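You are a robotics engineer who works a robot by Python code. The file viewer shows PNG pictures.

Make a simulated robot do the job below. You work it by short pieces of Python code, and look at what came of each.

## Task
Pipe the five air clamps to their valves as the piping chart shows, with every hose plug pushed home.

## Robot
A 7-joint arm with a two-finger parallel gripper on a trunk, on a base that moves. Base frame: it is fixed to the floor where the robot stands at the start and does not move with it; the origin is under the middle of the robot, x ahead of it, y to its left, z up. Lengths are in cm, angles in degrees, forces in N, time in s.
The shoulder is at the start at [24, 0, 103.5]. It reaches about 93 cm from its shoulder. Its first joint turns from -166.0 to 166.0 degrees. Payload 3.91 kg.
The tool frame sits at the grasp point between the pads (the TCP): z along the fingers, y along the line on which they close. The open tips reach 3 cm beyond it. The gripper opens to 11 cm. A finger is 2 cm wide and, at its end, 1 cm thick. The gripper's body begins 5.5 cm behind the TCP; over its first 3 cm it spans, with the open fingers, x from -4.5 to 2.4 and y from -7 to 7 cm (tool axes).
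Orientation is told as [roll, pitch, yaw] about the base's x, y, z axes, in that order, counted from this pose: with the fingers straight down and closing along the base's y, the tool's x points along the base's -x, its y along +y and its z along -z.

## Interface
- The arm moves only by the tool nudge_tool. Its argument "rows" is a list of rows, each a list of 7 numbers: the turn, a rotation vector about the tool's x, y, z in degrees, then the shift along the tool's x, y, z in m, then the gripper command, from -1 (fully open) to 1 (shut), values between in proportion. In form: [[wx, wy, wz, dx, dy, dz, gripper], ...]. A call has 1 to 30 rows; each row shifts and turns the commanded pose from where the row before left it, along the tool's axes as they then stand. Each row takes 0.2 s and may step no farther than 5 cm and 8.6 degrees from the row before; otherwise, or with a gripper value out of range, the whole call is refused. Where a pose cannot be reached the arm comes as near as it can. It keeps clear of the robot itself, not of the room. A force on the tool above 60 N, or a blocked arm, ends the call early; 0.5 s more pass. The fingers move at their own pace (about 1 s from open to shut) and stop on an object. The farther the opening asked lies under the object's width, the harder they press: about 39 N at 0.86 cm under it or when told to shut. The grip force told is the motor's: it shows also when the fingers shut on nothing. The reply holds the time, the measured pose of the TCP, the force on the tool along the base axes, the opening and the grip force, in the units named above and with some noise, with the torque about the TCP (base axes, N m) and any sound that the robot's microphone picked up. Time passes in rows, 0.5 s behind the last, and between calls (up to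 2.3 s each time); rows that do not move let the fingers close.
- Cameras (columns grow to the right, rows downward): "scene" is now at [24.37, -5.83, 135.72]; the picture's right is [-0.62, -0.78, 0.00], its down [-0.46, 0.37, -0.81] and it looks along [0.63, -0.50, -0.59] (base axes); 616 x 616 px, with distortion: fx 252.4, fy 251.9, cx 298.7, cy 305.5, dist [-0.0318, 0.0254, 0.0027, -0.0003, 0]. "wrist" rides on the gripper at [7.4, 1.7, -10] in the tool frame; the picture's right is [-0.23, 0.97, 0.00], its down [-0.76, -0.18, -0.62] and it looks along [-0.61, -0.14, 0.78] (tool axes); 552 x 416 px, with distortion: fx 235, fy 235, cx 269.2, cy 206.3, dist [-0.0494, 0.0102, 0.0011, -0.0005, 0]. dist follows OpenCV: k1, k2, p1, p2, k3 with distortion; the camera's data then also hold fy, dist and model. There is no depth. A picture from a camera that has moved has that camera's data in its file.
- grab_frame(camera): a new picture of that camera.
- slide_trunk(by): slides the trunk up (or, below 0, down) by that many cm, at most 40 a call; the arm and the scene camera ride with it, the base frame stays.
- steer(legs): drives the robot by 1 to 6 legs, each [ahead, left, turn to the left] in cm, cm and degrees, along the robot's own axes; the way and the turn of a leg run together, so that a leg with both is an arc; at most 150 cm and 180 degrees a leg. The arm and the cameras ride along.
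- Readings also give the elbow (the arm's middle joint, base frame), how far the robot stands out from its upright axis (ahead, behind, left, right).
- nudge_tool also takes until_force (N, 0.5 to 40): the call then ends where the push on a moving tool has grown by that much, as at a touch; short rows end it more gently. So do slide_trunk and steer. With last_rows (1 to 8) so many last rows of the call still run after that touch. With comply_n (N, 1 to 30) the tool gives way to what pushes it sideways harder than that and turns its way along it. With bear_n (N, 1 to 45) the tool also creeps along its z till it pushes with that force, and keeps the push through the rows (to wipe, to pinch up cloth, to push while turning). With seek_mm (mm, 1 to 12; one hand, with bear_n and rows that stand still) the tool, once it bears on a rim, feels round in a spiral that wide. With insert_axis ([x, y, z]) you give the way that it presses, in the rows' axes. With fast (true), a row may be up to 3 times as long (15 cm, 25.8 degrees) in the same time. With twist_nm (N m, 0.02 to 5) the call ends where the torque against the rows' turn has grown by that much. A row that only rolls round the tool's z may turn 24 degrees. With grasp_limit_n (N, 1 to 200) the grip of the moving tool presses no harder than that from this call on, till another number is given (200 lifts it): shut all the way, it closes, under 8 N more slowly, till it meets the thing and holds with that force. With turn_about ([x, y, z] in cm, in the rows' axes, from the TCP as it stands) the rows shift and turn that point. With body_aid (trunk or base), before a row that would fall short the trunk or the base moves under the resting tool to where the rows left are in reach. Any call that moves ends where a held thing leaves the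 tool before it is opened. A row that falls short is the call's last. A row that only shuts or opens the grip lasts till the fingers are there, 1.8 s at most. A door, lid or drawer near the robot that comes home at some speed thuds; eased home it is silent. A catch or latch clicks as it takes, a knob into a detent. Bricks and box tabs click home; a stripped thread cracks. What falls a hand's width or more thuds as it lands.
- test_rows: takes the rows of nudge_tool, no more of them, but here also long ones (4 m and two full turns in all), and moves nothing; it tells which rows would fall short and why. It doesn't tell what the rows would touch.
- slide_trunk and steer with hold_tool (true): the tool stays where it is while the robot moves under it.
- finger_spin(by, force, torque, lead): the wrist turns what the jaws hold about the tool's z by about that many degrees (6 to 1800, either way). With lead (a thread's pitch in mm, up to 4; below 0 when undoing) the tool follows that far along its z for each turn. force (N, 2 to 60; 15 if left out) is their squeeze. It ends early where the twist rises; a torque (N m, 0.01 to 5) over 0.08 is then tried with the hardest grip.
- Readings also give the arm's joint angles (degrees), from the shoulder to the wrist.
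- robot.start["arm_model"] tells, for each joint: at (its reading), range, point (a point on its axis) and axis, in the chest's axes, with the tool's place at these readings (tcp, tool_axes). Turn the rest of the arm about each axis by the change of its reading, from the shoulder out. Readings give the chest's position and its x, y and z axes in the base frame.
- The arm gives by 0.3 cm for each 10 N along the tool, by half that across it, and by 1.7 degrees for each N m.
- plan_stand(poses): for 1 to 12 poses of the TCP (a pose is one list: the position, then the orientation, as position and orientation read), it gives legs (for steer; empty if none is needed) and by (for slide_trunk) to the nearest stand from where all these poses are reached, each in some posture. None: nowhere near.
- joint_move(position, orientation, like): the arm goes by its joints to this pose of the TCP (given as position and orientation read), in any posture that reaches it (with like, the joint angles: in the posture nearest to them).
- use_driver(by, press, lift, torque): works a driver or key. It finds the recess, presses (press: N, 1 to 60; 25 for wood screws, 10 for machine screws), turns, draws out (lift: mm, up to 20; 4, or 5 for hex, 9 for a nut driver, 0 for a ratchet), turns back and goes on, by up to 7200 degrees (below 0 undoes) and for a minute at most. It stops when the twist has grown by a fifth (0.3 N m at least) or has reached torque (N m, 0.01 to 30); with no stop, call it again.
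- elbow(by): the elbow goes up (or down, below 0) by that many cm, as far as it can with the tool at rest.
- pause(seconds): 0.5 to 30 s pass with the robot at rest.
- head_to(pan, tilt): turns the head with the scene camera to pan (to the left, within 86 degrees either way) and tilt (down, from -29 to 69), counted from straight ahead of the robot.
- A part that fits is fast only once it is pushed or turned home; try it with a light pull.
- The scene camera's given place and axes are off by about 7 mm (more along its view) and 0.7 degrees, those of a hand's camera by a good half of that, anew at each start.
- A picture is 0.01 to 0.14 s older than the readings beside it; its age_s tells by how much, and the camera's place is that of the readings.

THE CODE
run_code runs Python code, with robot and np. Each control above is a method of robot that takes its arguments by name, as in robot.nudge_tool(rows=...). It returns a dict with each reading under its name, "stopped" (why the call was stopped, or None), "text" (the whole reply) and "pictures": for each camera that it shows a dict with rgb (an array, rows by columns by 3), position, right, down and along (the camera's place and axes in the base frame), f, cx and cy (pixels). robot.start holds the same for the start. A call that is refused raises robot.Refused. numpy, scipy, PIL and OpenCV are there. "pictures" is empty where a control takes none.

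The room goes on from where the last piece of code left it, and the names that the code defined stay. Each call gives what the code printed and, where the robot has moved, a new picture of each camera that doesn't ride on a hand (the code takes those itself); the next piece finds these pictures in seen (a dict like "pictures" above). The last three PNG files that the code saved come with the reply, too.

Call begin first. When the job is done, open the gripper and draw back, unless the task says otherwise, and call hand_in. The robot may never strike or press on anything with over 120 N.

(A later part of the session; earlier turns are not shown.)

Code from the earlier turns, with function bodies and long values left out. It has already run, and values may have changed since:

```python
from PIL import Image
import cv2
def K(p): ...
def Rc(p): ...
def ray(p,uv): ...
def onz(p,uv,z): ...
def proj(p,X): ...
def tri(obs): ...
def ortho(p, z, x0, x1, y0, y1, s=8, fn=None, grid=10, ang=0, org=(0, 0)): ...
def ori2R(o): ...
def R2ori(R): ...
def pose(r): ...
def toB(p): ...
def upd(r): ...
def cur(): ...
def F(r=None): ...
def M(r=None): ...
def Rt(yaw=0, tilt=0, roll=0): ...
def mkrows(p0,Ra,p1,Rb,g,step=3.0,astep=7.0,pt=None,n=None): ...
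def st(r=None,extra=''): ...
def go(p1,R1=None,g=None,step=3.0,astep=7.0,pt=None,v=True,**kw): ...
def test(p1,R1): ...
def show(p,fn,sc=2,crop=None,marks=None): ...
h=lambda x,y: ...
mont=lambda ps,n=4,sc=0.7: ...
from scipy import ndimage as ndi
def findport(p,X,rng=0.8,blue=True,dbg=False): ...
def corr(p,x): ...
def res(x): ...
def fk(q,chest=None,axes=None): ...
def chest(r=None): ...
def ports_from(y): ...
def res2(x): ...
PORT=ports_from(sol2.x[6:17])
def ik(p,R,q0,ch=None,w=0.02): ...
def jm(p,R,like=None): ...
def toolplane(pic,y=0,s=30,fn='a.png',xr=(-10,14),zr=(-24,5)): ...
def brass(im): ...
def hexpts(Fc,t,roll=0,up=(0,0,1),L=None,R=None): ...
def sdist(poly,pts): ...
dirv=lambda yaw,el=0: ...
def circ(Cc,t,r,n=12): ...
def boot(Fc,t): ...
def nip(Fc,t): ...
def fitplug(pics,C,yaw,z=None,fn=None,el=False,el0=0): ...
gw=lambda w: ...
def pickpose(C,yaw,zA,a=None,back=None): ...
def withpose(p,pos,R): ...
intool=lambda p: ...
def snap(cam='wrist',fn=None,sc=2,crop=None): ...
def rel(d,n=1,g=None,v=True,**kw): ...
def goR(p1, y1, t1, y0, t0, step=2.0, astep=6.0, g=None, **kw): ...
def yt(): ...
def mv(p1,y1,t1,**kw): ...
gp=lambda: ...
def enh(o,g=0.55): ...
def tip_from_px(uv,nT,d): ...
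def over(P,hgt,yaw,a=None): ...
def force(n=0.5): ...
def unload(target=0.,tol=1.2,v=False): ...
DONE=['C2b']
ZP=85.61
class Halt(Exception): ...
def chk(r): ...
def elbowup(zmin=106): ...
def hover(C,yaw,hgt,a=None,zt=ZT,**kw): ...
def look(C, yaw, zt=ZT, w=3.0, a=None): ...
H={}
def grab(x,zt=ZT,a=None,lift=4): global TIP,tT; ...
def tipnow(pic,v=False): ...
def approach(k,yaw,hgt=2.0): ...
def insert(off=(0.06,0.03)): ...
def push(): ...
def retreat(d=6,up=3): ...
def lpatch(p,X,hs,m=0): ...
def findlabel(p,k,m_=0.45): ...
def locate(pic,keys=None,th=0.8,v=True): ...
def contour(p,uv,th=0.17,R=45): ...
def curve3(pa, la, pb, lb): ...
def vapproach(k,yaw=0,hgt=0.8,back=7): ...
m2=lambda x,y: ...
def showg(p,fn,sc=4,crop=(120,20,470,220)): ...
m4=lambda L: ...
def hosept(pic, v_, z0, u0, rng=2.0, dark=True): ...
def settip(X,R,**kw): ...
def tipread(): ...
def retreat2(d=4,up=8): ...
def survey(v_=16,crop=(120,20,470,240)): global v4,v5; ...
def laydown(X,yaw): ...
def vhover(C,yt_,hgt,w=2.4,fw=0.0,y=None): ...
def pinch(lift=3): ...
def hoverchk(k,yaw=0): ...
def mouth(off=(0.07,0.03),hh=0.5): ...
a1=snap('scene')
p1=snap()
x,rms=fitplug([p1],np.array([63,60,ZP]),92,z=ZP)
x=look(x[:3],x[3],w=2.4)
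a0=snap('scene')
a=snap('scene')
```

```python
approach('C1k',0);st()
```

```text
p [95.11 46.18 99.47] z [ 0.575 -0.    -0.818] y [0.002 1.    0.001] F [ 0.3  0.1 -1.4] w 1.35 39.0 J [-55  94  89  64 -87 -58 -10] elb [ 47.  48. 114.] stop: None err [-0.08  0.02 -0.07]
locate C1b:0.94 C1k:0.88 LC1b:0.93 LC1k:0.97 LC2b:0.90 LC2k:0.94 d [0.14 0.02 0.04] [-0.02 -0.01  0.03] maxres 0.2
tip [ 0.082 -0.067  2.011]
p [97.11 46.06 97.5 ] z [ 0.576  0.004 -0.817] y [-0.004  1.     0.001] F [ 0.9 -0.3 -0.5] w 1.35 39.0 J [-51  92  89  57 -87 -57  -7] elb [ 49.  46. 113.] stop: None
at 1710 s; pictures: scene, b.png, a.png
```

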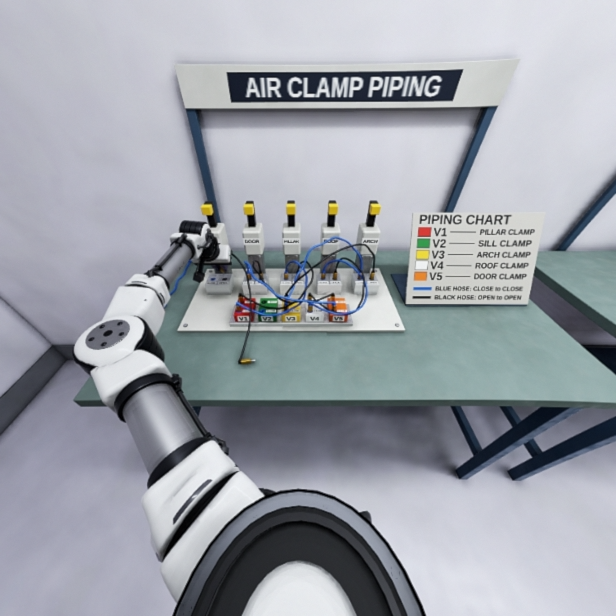

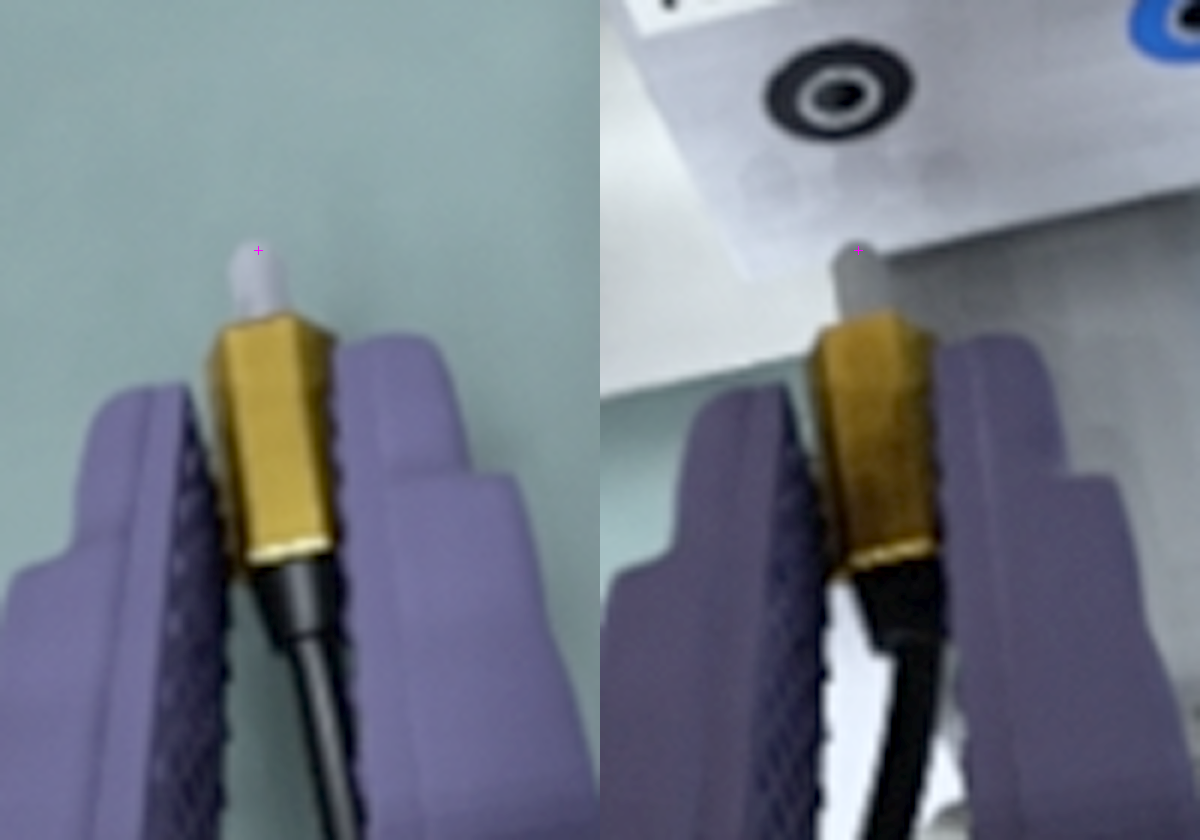

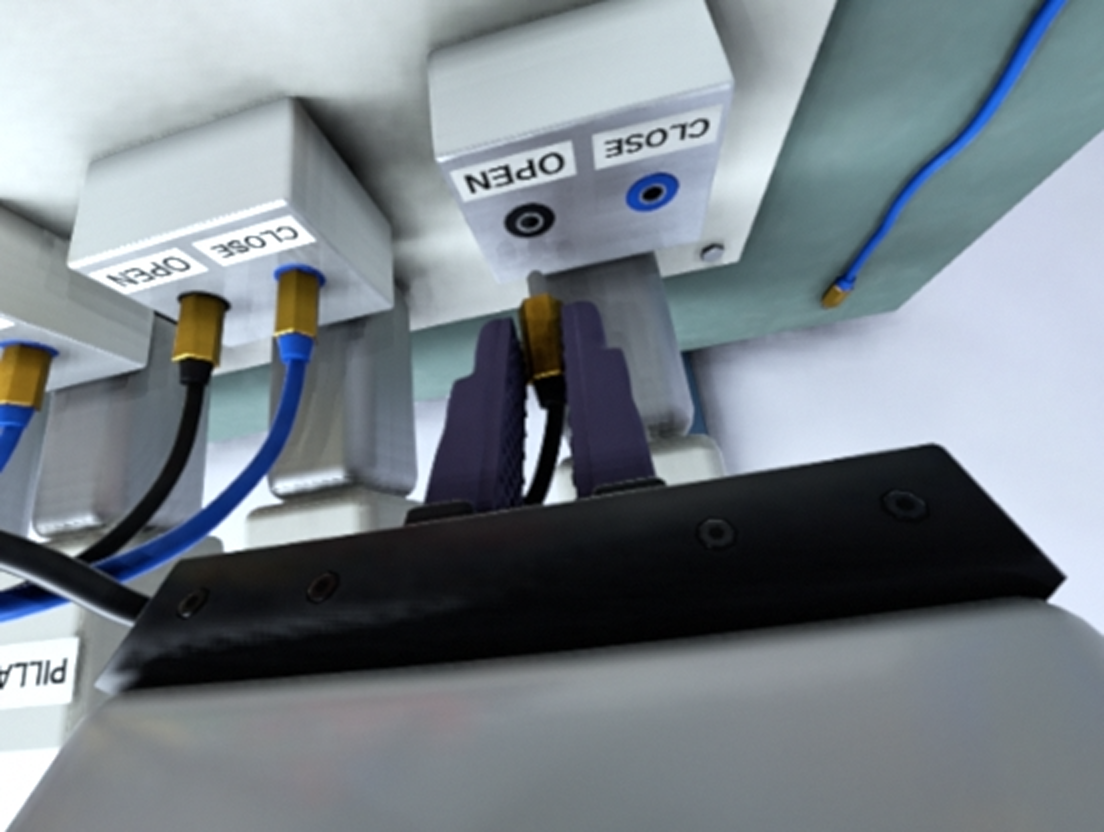

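```python
insert(off=(0.08,0.03));retreat2()
a=snap('scene');show(a,'c.png',3,(80,170,380,430))
```

```text
at mouth [-0.004 -0.092  0.581]
at mouth [-0.01   0.032  0.568]
first touch [ 0.08   0.027 -0.481] [ 0.244 -0.201 -0.3  ]
  push [4.  0.4 5.1] -0.74
  push [-0.3  0.5 12.6] -0.9
HEARD snap
  push [0.4 1.1 9.8] -1.43
  push [ 0.2 -0.2 14.3] -1.44
pushed [ 0.098  0.027 -1.298]
pull [ 2.31   0.273 -2.1  ] [ 0.08   0.02  -1.293]
Traceback (most recent call last):
  File "code143", line 1, in <module>
    insert(off=(0.08,0.03));retreat2()
    ~~~~~~^^^^^^^^^^^^^^^^^
  File "code32", line 57, in insert
    push();pics()
    ~~~~^^
  File "code32", line 69, in push
    if f[2]>-2.5 or e[2]<-1.6 or e[2]>-1.15: raise Halt('not held')
                                             ^^^^^^^^^^^^^^^^^^^^^^
Halt: not held
at 1728 s; pictures: scene
```

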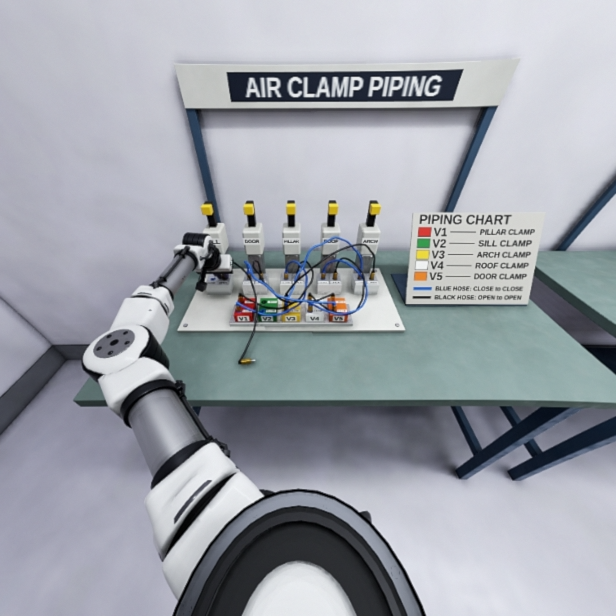

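```python
P=PORT['C1k'];print(force())
f=unload(-4.5);b=snap();e=tipnow(b)-P;print('pull',f,e)
if f[2]>-2.8 or e[2]>-1.15: raise Halt('check')
unload(0);DONE.append('C1k');rel([0,0,0],1,g=gw(2.8),v=False);H['b']+=[snap()]
Image.fromarray(np.hstack([enh(show(b,None,4,(225,105,315,215)),.7) for b in H['b']])).save('b.png')
retreat2();a=snap('scene');show(a,'c.png',3,(80,170,380,430))
```

```text
[-0.677 -0.426 -4.8  ]
pull [-1.294  0.367 -4.5  ] [ 0.078  0.021 -1.287]
p [ 91.95  46.21 105.97] z [ 0.574 -0.002 -0.819] y [-0.005  1.    -0.006] F [0.4 0.  0.1] w 2.82 0.2 J [-60  98  84  71 -88 -64 -12] elb [ 44.  49. 117.] stop: None
at 1737 s; pictures: scene, b.png, a.png, c.png
```

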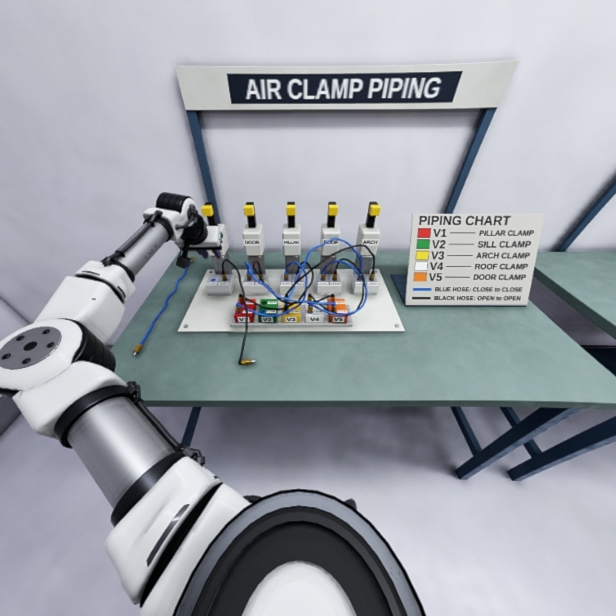

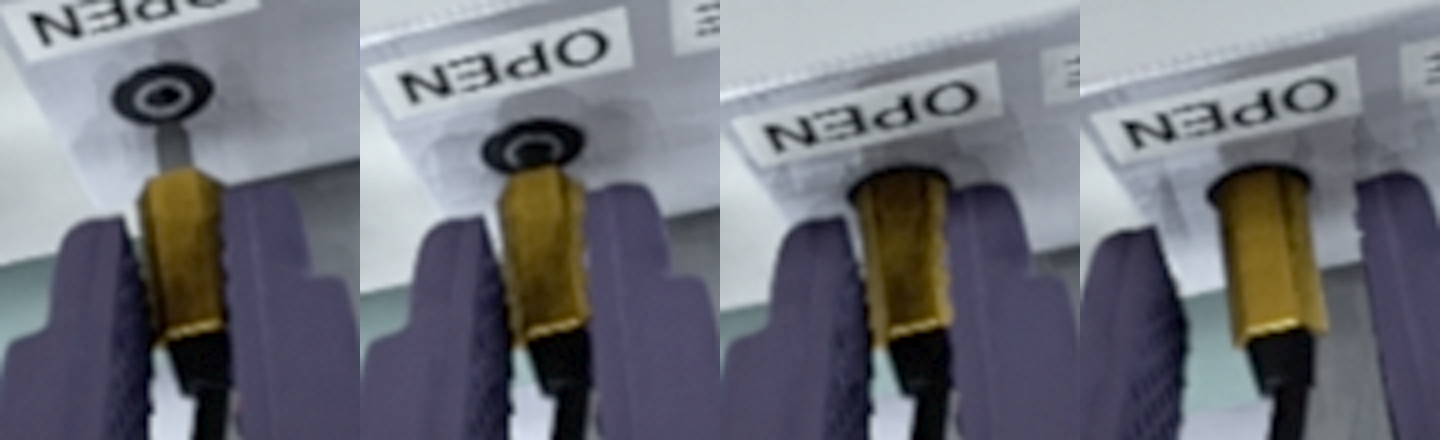

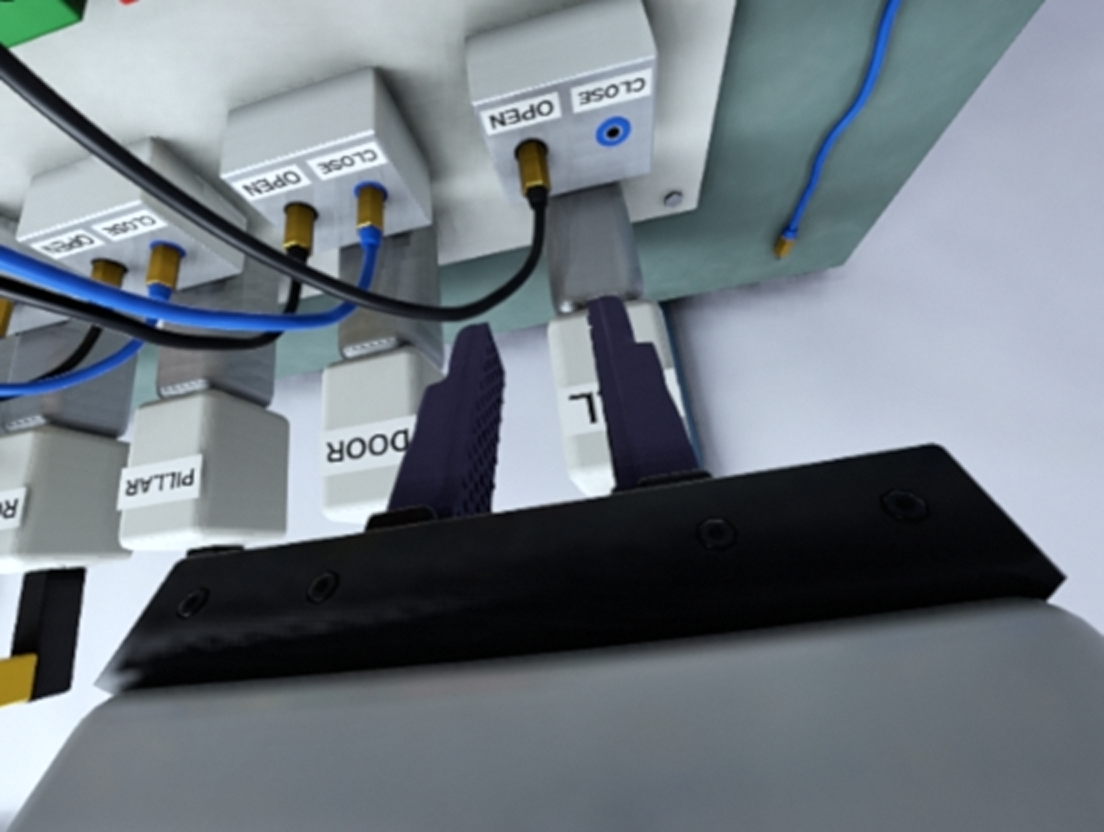

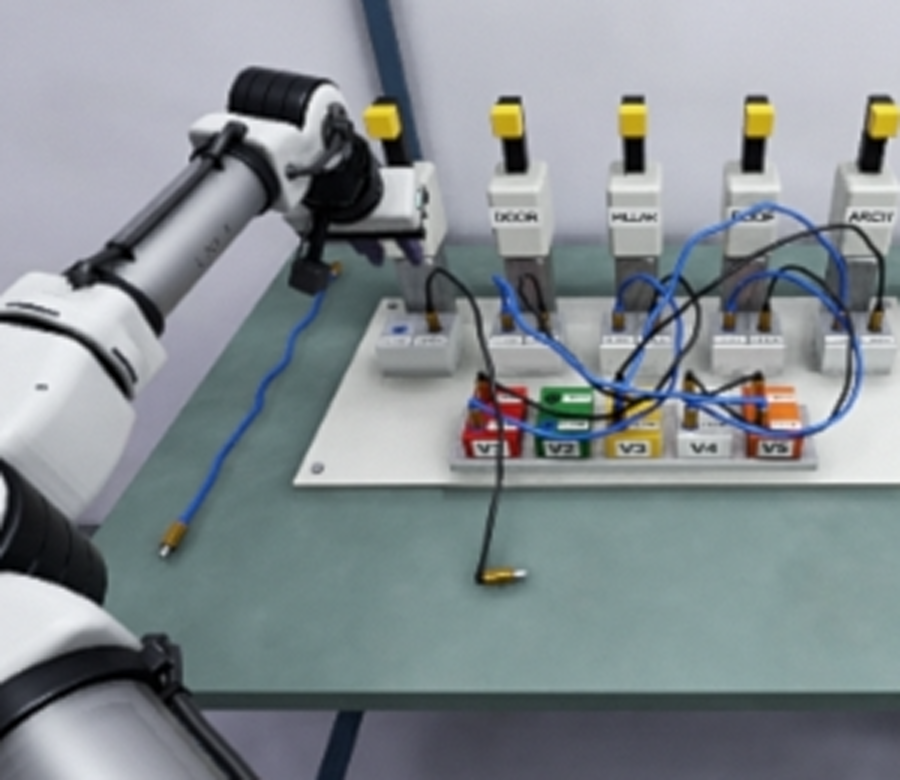

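```python
chk(mv([80,56,109],0,20,g=gw(2.4),until_force=6));chk(mv([72,65,100],0,0,until_force=6))
C=np.array([72.5,66.8,ZP])
vhover(C,180,6);p1=snap();x,rms=fitplug([p1],C,180,z=ZP);print(x,rms)
vhover(x[:3],x[3],2.0);p2=snap();x,rms=fitplug([p2],x[:3],x[3],z=ZP);print(x,rms)
pinch(3)
chk(mv([58,67,92],5,0,step=1.5,until_force=5))
chk(mv([55,57,92],50,0,step=1.2,until_force=5))
laydown([61,45],88)
p1=snap(fn='a.png');x,rms=fitplug([p1],np.array([61,45,ZP]),265,z=ZP);print(x,rms)
a=snap('scene');show(a,'c.png',3,(30,170,330,430))
```

```text
p [ 78.68  56.07 111.7 ] z [ 0.342 -0.003 -0.94 ] y [ 0.004  1.    -0.002] F [ 0.4 -0.3  0.8] w 2.43 0.0 J [ -74  104   79   71 -100  -84    0] elb [ 37.  52. 121.] stop: None err [-0.04  0.07  0.08]
p [ 71.74  64.96 102.91] z [-0.     0.007 -1.   ] y [-0.003  1.     0.007] F [-0.4  0.5 -0.3] w 2.43 0.1 J [-73 100  89  59 -98 -96  13] elb [ 38.  53. 119.] stop: None err [ 0.04 -0.04  0.01]
p [72.4  66.87 93.91] z [-0.003 -0.    -1.   ] y [-0.003  1.     0.   ] F [ 0.2  0.  -0.4] w 2.43 0.0 J [-71  94  93  54 -95 -90  17] elb [ 39.  53. 114.] stop: None err [-0.1   0.14 -0.09]
[ 72.466  66.89   85.61  179.533   0.288   0.699  -0.   ] 0.29
p [72.45 66.67 90.12] z [ 0.  0. -1.] y [0.01 1.   0.  ] F [ 0.4 -0.3  0. ] w 2.43 0.0 J [-71  90  94  54 -92 -87  18] elb [ 39.  53. 112.] stop: None err [-0.01 -0.14  0.12]
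[ 72.5    66.738  85.61  179.032  -0.032   0.958   0.   ] 0.5
touch 85.06 True
p [72.57 66.63 91.  ] z [-0.002  0.    -1.   ] y [0.012 1.    0.   ] F [-0.5 -0.8 -0.1] w 1.35 38.3 J [-71  90  92  54 -91 -88  17] elb [ 39.  53. 113.] stop: None 
p [57.59 66.94 94.88] z [ 0.005 -0.001 -1.   ] y [-0.091  0.996 -0.002] F [-0.4  0.5 -0.1] w 1.35 38.9 J [-97  92  89  86 -92 -91   6] elb [ 23.  56. 115.] stop: None err [-0.12 -0.03 -0.02]
p [54.73 56.91 94.94] z [-0.004  0.001 -1.   ] y [-0.763  0.647  0.003] F [-0.7  0.6  0.2] w 1.35 39.2 J [-104   94   89  108  -94  -90  -54] elb [ 18.  56. 116.] stop: None err [-0.07  0.14  0.04]
p [61.08 44.69 89.1 ] z [-0.    -0.002 -1.   ] y [-0.999  0.033  0.   ] F [0.8 0.4 0. ] w 1.35 39.3 J [ -91   90   96  115  -88  -85 -112] elb [ 27.  56. 113.] stop: None err [ 0.09 -0.01  0.01]
down 85.08 True
[ 60.677  43.977  85.61  248.838  -0.457   0.125  -0.   ] 0.16
at 1788 s; pictures: scene, a.png, c.png
```

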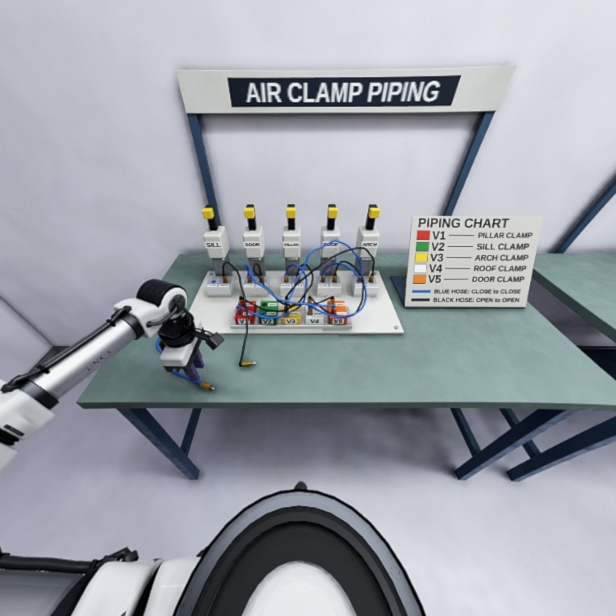

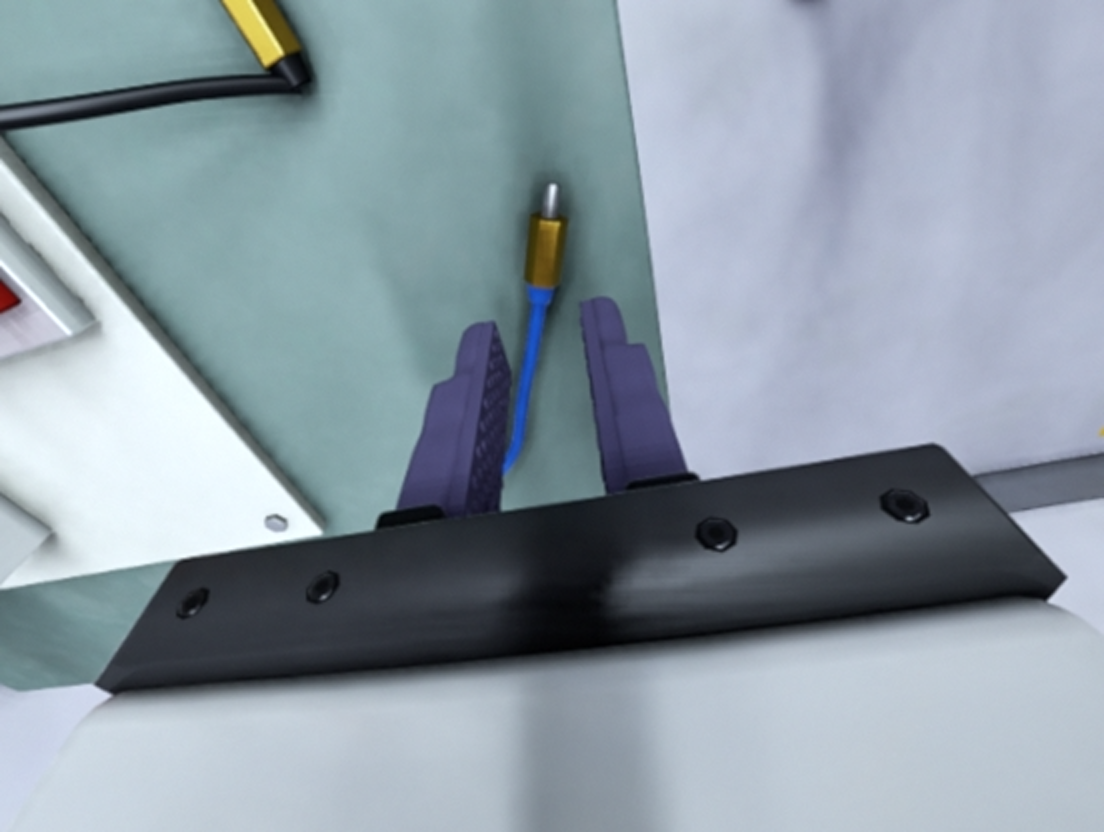

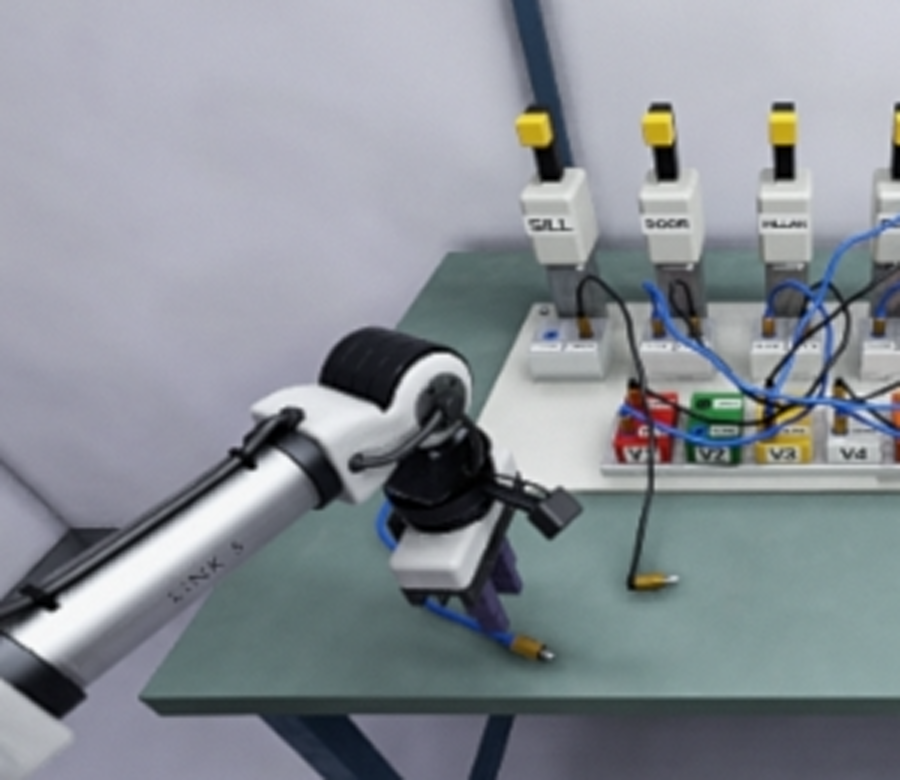

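```python
x=look(x[:3],x[3],w=2.4);grab(x)
a=snap('scene');show(a,'c.png',3,(30,170,330,430))
```

```text
p [61.46 46.19 94.48] z [-0.292 -0.768 -0.571] y [-0.934  0.358 -0.004] F [ 0.4 -0.4  0.5] w 2.42 0.0 J [ -82   80   88   77 -132 -111  -73] elb [ 32.  55. 107.] stop: None err [-0.03  0.13 -0.06]
fit1 [ 60.86   44.009  85.61  245.033  -0.04    0.      0.   ] 2.42
Traceback (most recent call last):
  File "code146", line 1, in <module>
    x=look(x[:3],x[3],w=2.4);grab(x)
  File "code32", line 20, in look
    if rms>0.7 or np.linalg.norm(x[:2]-C[:2])>2.0: show(p1,'a.png',2,marks=proj(p1,C));raise Halt('poor fit')
                                                                                       ^^^^^^^^^^^^^^^^^^^^^^
Halt: poor fit
at 1790 s; pictures: scene, a.png
```

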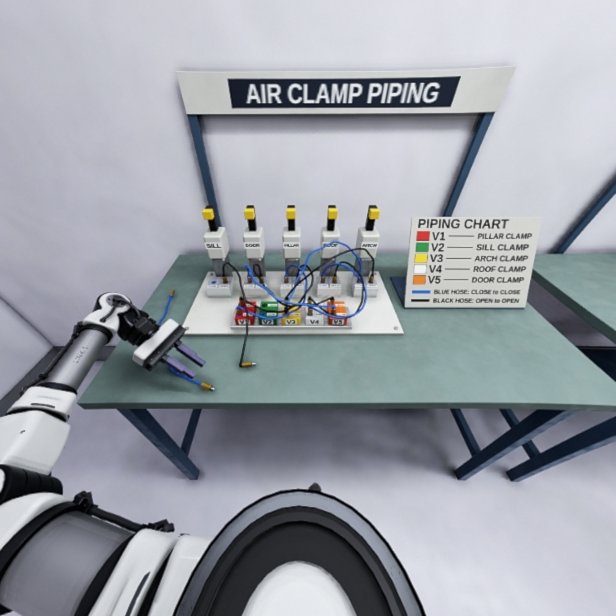

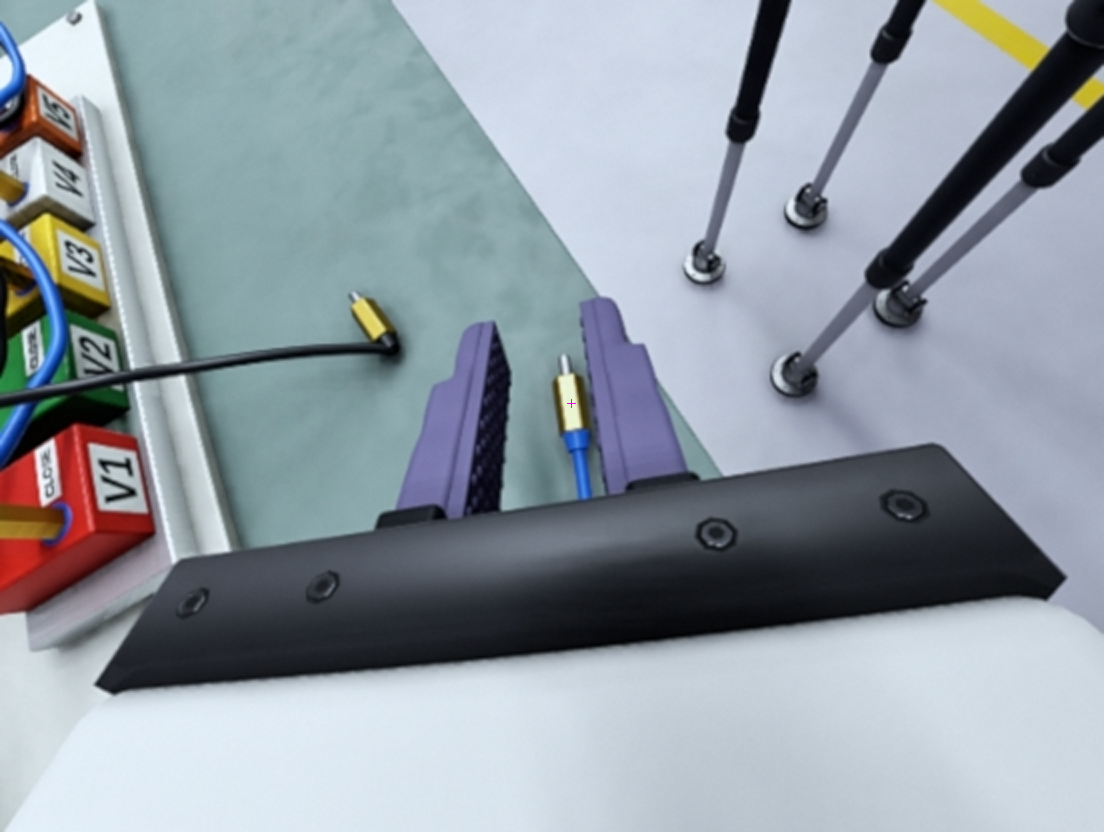

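```python
hover(x[:3],x[3],2.5);p2=snap();x2,rms=fitplug([p2],x[:3],x[3],z=ZP,fn='b.png');print(x2,rms)
```

```text
p [61.53 46.08 90.1 ] z [-0.299 -0.759 -0.578] y [-0.931  0.366  0.001] F [-0.3  0.5  0.3] w 2.42 0.1 J [ -82   80   93   76 -131 -108  -69] elb [ 33.  55. 106.] stop: None err [0.04 0.02 0.06]
[ 60.28   44.101  85.61  248.852 -23.819  -5.219  -0.   ] 0.12
at 1792 s; pictures: scene, b.png
```

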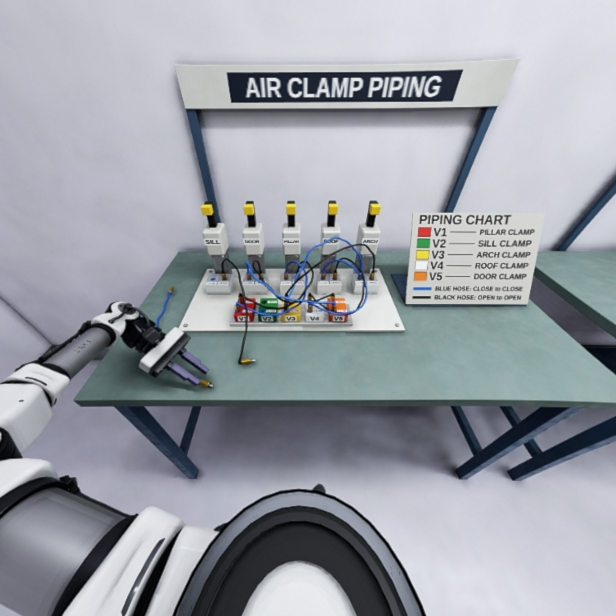

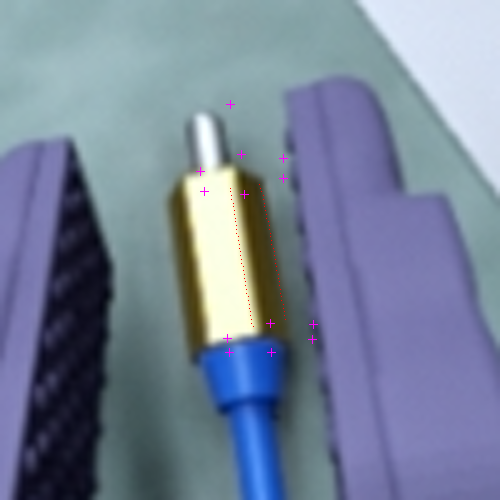

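```python
def contour(p,uv,th=0.17,R=45):
    B=brass(p['rgb']);x0,y0=max(0,int(uv[0])-R),max(0,int(uv[1])-R);sl=np.s_[y0:int(uv[1])+R,x0:int(uv[0])+R]
    up=cv2.resize(B[sl],None,fx=4,fy=4,interpolation=cv2.INTER_CUBIC)
    m=ndi.binary_opening(up>th,iterations=2)
    big=cv2.resize(p['rgb'][sl],None,fx=4,fy=4).astype(int)
    wh=big[...,:2].min(2)>228
    gl=wh&(big[...,0]-big[...,2]>22)
    br=(big[...,:2].min(2)>170)&(big[...,0]-big[...,2]>8)
    m=m|ndi.binary_opening(gl&ndi.binary_dilation(m,iterations=24),iterations=2)
    m2=ndi.binary_fill_holes(m|((wh|br)&ndi.binary_dilation(m,iterations=24)));lab,n=ndi.label(m2)
    if n==0:return None
    cs=np.array(ndi.center_of_mass(m2,lab,range(1,n+1)))[:,::-1];sz=ndi.sum(m2,lab,range(1,n+1))
    d=np.linalg.norm((cs+.5)/4-.5+[x0,y0]-uv,axis=1)+1e3*(sz<400);k=d.argmin()+1
    hull=cv2.convexHull(np.argwhere((lab==k)&m)[:,::-1].astype('i4'));mm=np.zeros(m.shape,'u1');cv2.fillConvexPoly(mm,hull,1)
    c=max(cv2.findContours(mm,cv2.RETR_EXTERNAL,cv2.CHAIN_APPROX_NONE)[0],key=len)[::3,0].astype(float)
    return (c+.5)/4-.5+[x0,y0]
x2,rms=fitplug([p2],x[:3],x[3],z=ZP,fn='b.png');print(x,x2,rms)
```

```text
[ 60.677  43.977  85.61  248.838  -0.457   0.125  -0.   ] [ 60.76   44.083  85.61  248.655   0.431   0.019  -0.   ] 0.2
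at 1792 s; pictures: b.png
```

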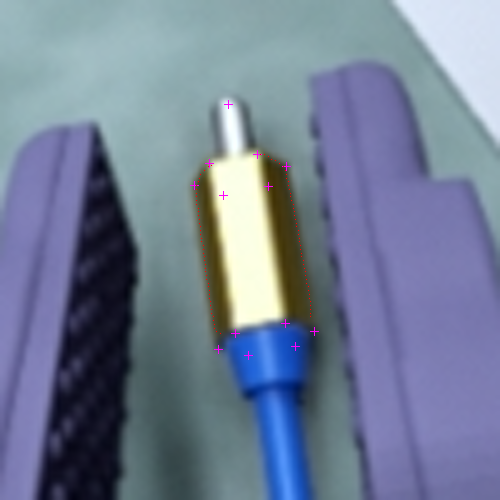

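```python
grab(x2)
a=snap('scene');show(a,'c.png',3,(30,170,330,430))
```

```text
touch A [61.084 44.504 84.93 ] True
in tool [0.428 0.06  3.976] [0.574 0.    0.819] roll 1.0 0.26
p [61.56 46.05 91.53] z [-0.293 -0.765 -0.574] y [-0.933  0.359 -0.002] F [0.6 0.  0. ] w 1.33 39.5 J [ -80   92  106   76 -144 -102  -62] elb [ 33.  55. 112.] stop: None
at 1798 s; pictures: scene, b.png, c.png
```

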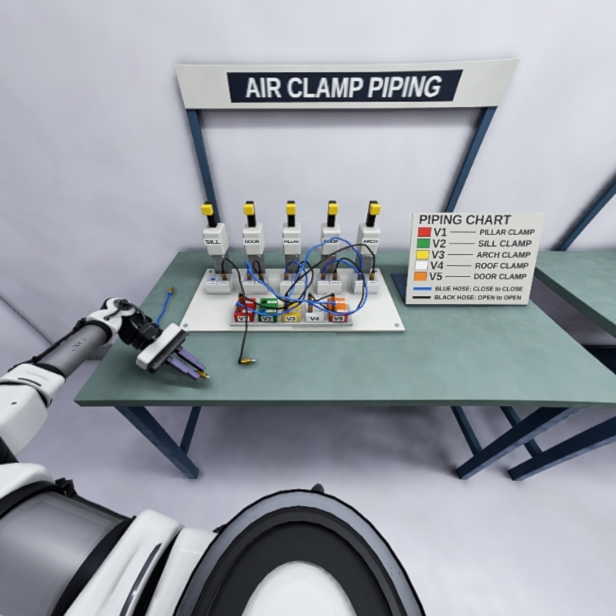

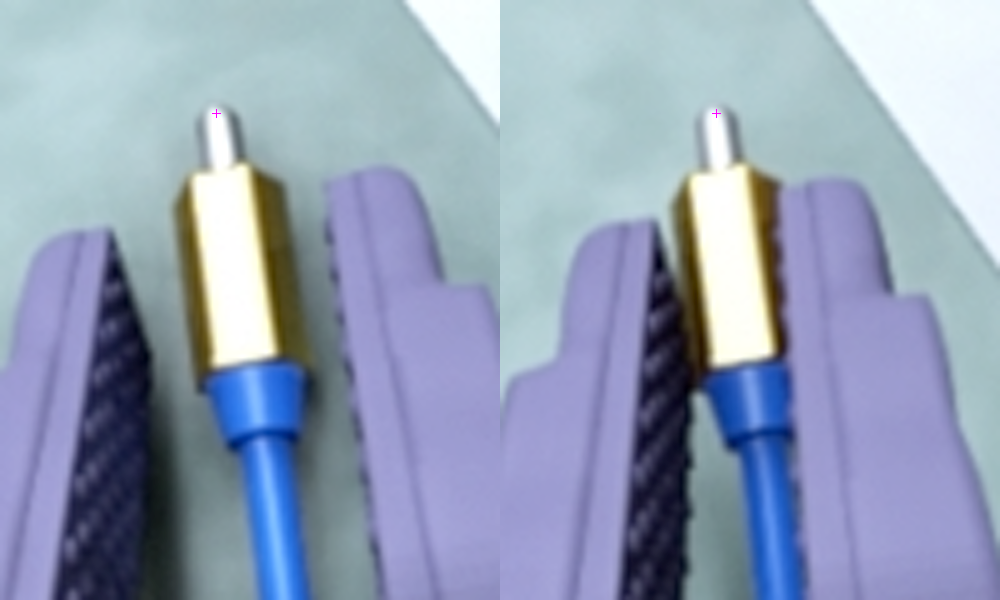

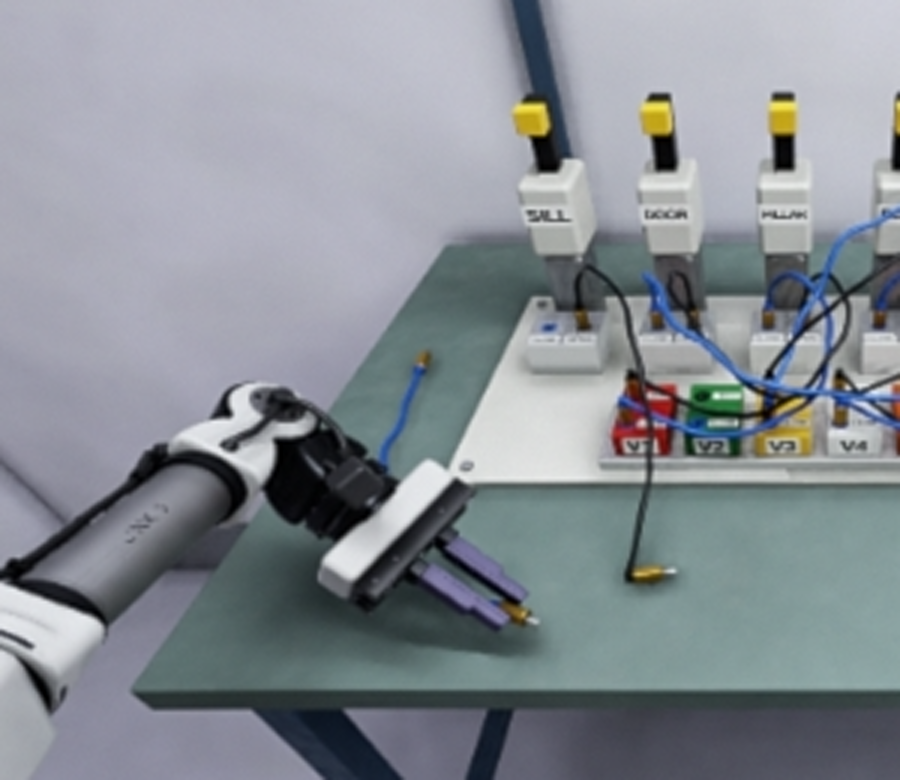

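```python
chk(mv([56,54,102],45,-20,step=1.5,until_force=5))
chk(mv([50,62,112],10,0,step=1.5,until_force=5))
chk(mv([48,62,121],0,8,step=1.0,until_force=5));a0=snap('scene')
chk(mv([52,45,118],50,5,step=1.2,until_force=5));a1=snap('scene')
Image.fromarray(np.hstack([show(q,None,3,(30,170,300,430)) for q in (a0,a1)])).save('a.png')
```

```text
p [ 56.66  54.68 104.79] z [-0.244 -0.246 -0.938] y [-0.71   0.705 -0.   ] F [-1.  -0.1  0. ] w 1.33 39.0 J [ -92  112   94   90 -125 -101  -42] elb [ 26.  54. 125.] stop: None err [ 0.15  0.18 -0.04]
p [ 49.45  61.99 114.85] z [ 0.004  0.006 -1.   ] y [-0.17   0.985  0.005] F [-0.1 -0.3 -0.5] w 1.33 39.3 J [-110  111   74   94 -112 -103    0] elb [ 16.  53. 126.] stop: None err [-0.25  0.04 -0.05]
p [ 47.43  61.97 123.97] z [ 0.139 -0.007 -0.99 ] y [-0.001  1.    -0.007] F [ 0.6  0.4 -1.4] w 1.33 39.1 J [-111  111   61   88 -114 -110   12] elb [ 15.  52. 126.] stop: None err [ 0.14 -0.03  0.14]
p [ 51.59  44.6  120.75] z [ 0.056  0.064 -0.996] y [-0.766  0.643 -0.002] F [-0.5 -0.5 -0.1] w 1.33 38.9 J [-104  110   55  113 -120 -110  -70] elb [ 19.  53. 127.] stop: None err [-0.06  0.02 -0.11]
at 1824 s; pictures: scene, a.png
```

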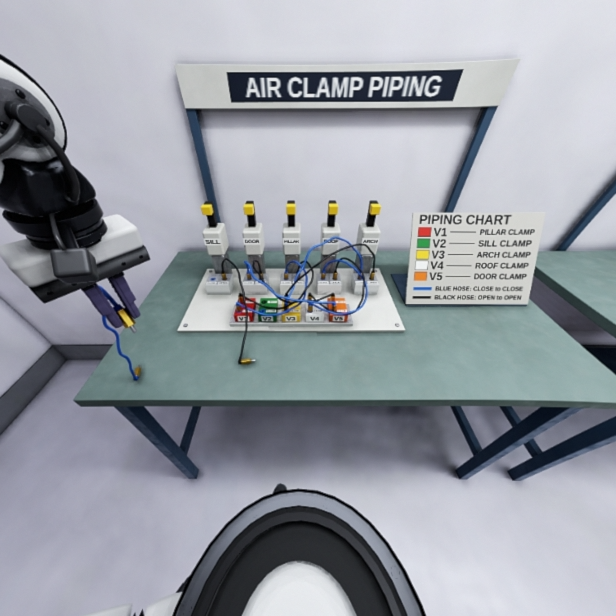

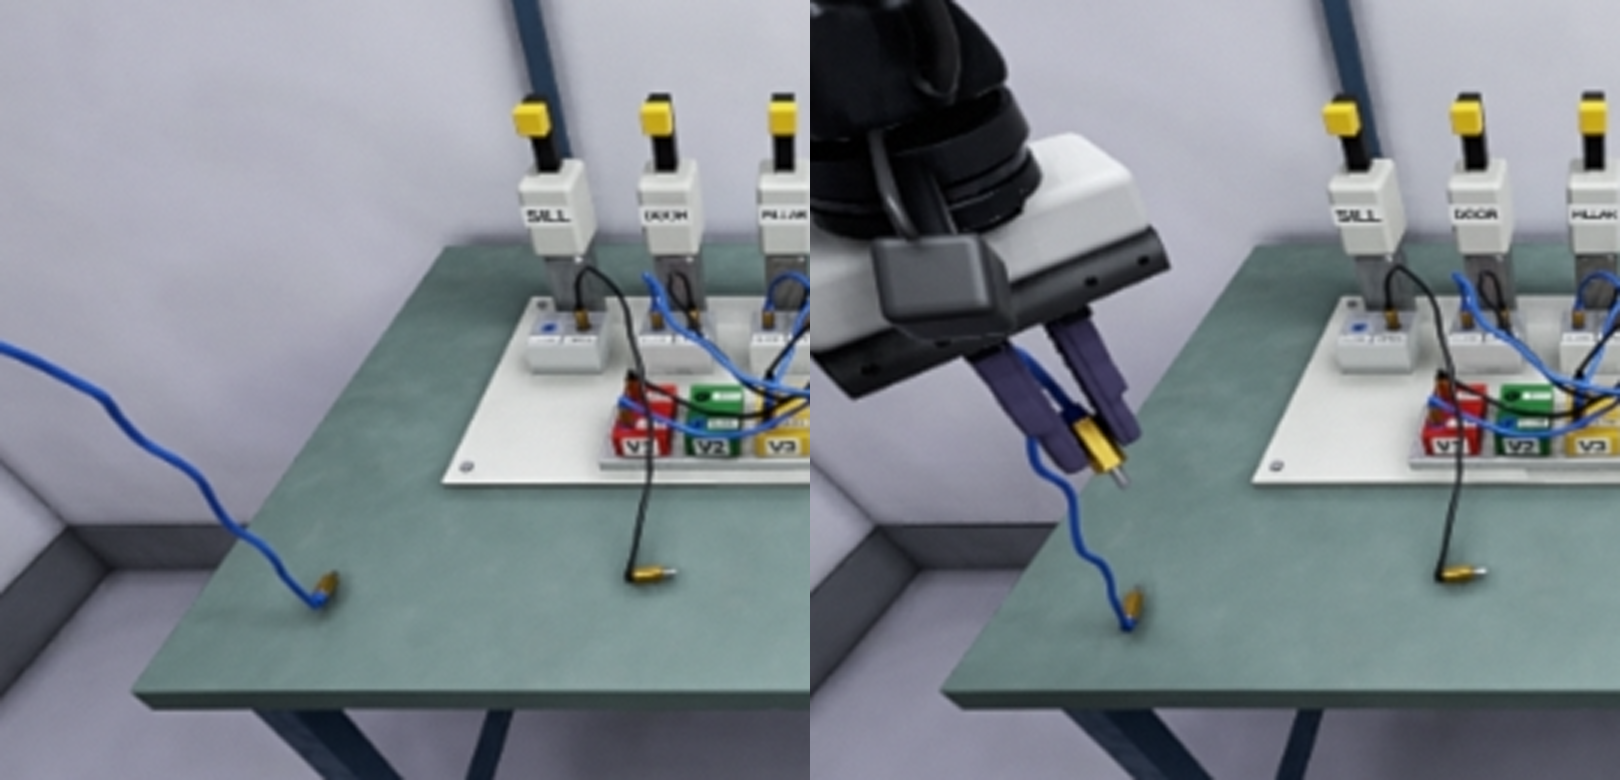

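```python
chk(mv([68,34,114],75,0,step=1.2,until_force=5));a0=snap('scene')
chk(mv([72,22,111],80,0,step=1.0,until_force=5));a1=snap('scene')
Image.fromarray(np.hstack([show(q,None,3,(30,170,330,430)) for q in (a0,a1)])).save('a.png')
```

```text
p [ 68.    33.7  116.76] z [ 0.     0.007 -1.   ] y [-0.965  0.262  0.002] F [-0.1 -1.7 -1. ] w 1.33 38.8 J [ -71  113   71   98 -116 -104 -109] elb [ 38.  50. 127.] stop: None err [ 0.08 -0.01 -0.14]
p [ 71.92  21.66 114.01] z [-0.005 -0.006 -1.   ] y [-0.985  0.172  0.003] F [ 0.3 -0.3  0.1] w 1.33 38.9 J [ -55  113   76   97 -115 -100 -127] elb [ 46.  45. 127.] stop: None err [-0.03 -0.04  0.11]
at 1838 s; pictures: scene, a.png
```

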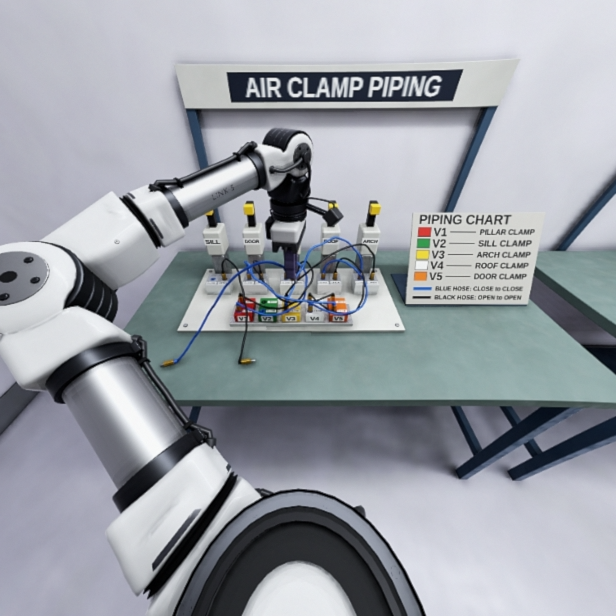

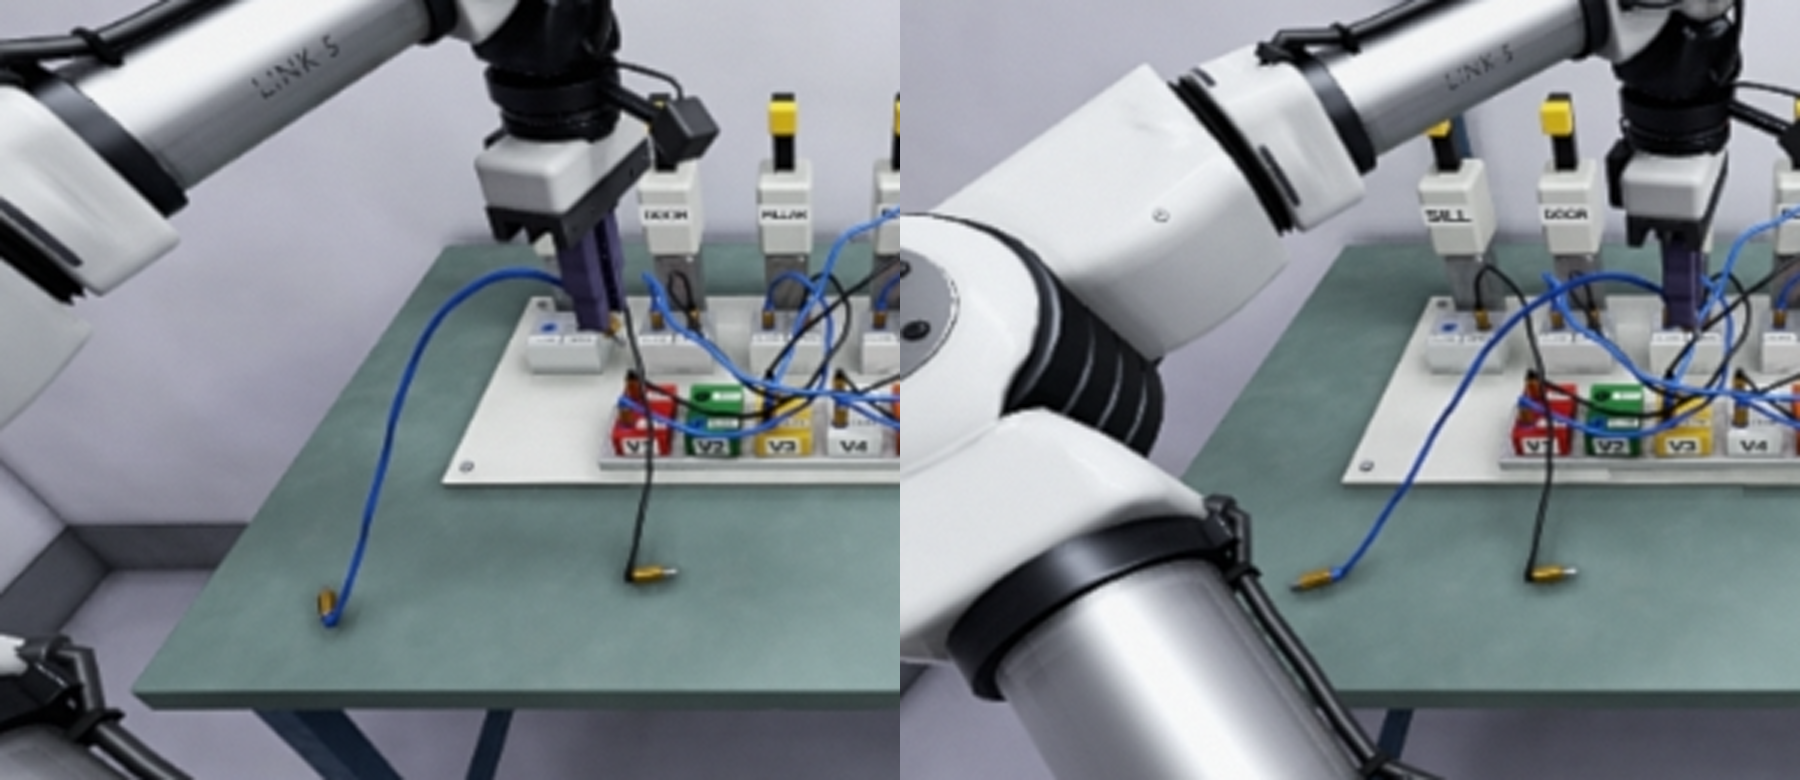

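```python
chk(mv([78,36,111],40,15,step=1.5,until_force=5))
chk(mv([88,49,108],0,35,step=1.5,until_force=5))
approach('C1b',0);st();a=snap('scene');show(a,'c.png',3,(30,170,330,430))
```

```text
p [ 77.13  35.29 113.77] z [ 0.2    0.17  -0.965] y [-0.643  0.766  0.002] F [-0.4 -0.3 -1.8] w 1.33 39.3 J [-63 109  76  92 -95 -98 -71] elb [ 42.  49. 125.] stop: None err [-0.07 -0.04  0.05]
p [ 86.15  49.11 110.21] z [ 0.569 -0.002 -0.822] y [-0.002  1.    -0.004] F [ 1.  -0.2  0.1] w 1.33 38.7 J [-69  95  74  79 -86 -72 -11] elb [ 40.  52. 117.] stop: None err [0.06 0.11 0.01]
p [95.23 50.21 99.41] z [ 0.578  0.003 -0.816] y [-0.002  1.     0.003] F [-0.5 -1.  -0.3] w 1.33 38.9 J [-54  88  78  57 -81 -63  -2] elb [ 48.  47. 111.] stop: None err [ 0.02 -0.14 -0.06]
locate C1b:0.95 LC1b:0.95 LC1k:0.96 LC2b:0.87 LC2k:0.86 d [ 0.03 -0.05  0.09] [-0.02  0.   -0.02] maxres 0.1
tip [0.047 0.043 2.097]
p [97.21 50.44 97.47] z [ 0.576 -0.001 -0.817] y [0.005 1.    0.003] F [ 0.5 -1.  -0.3] w 1.33 39.5 J [-50  87  78  49 -81 -62   3] elb [ 50.  46. 111.] stop: None
at 1859 s; pictures: scene, b.png, a.png, c.png
```

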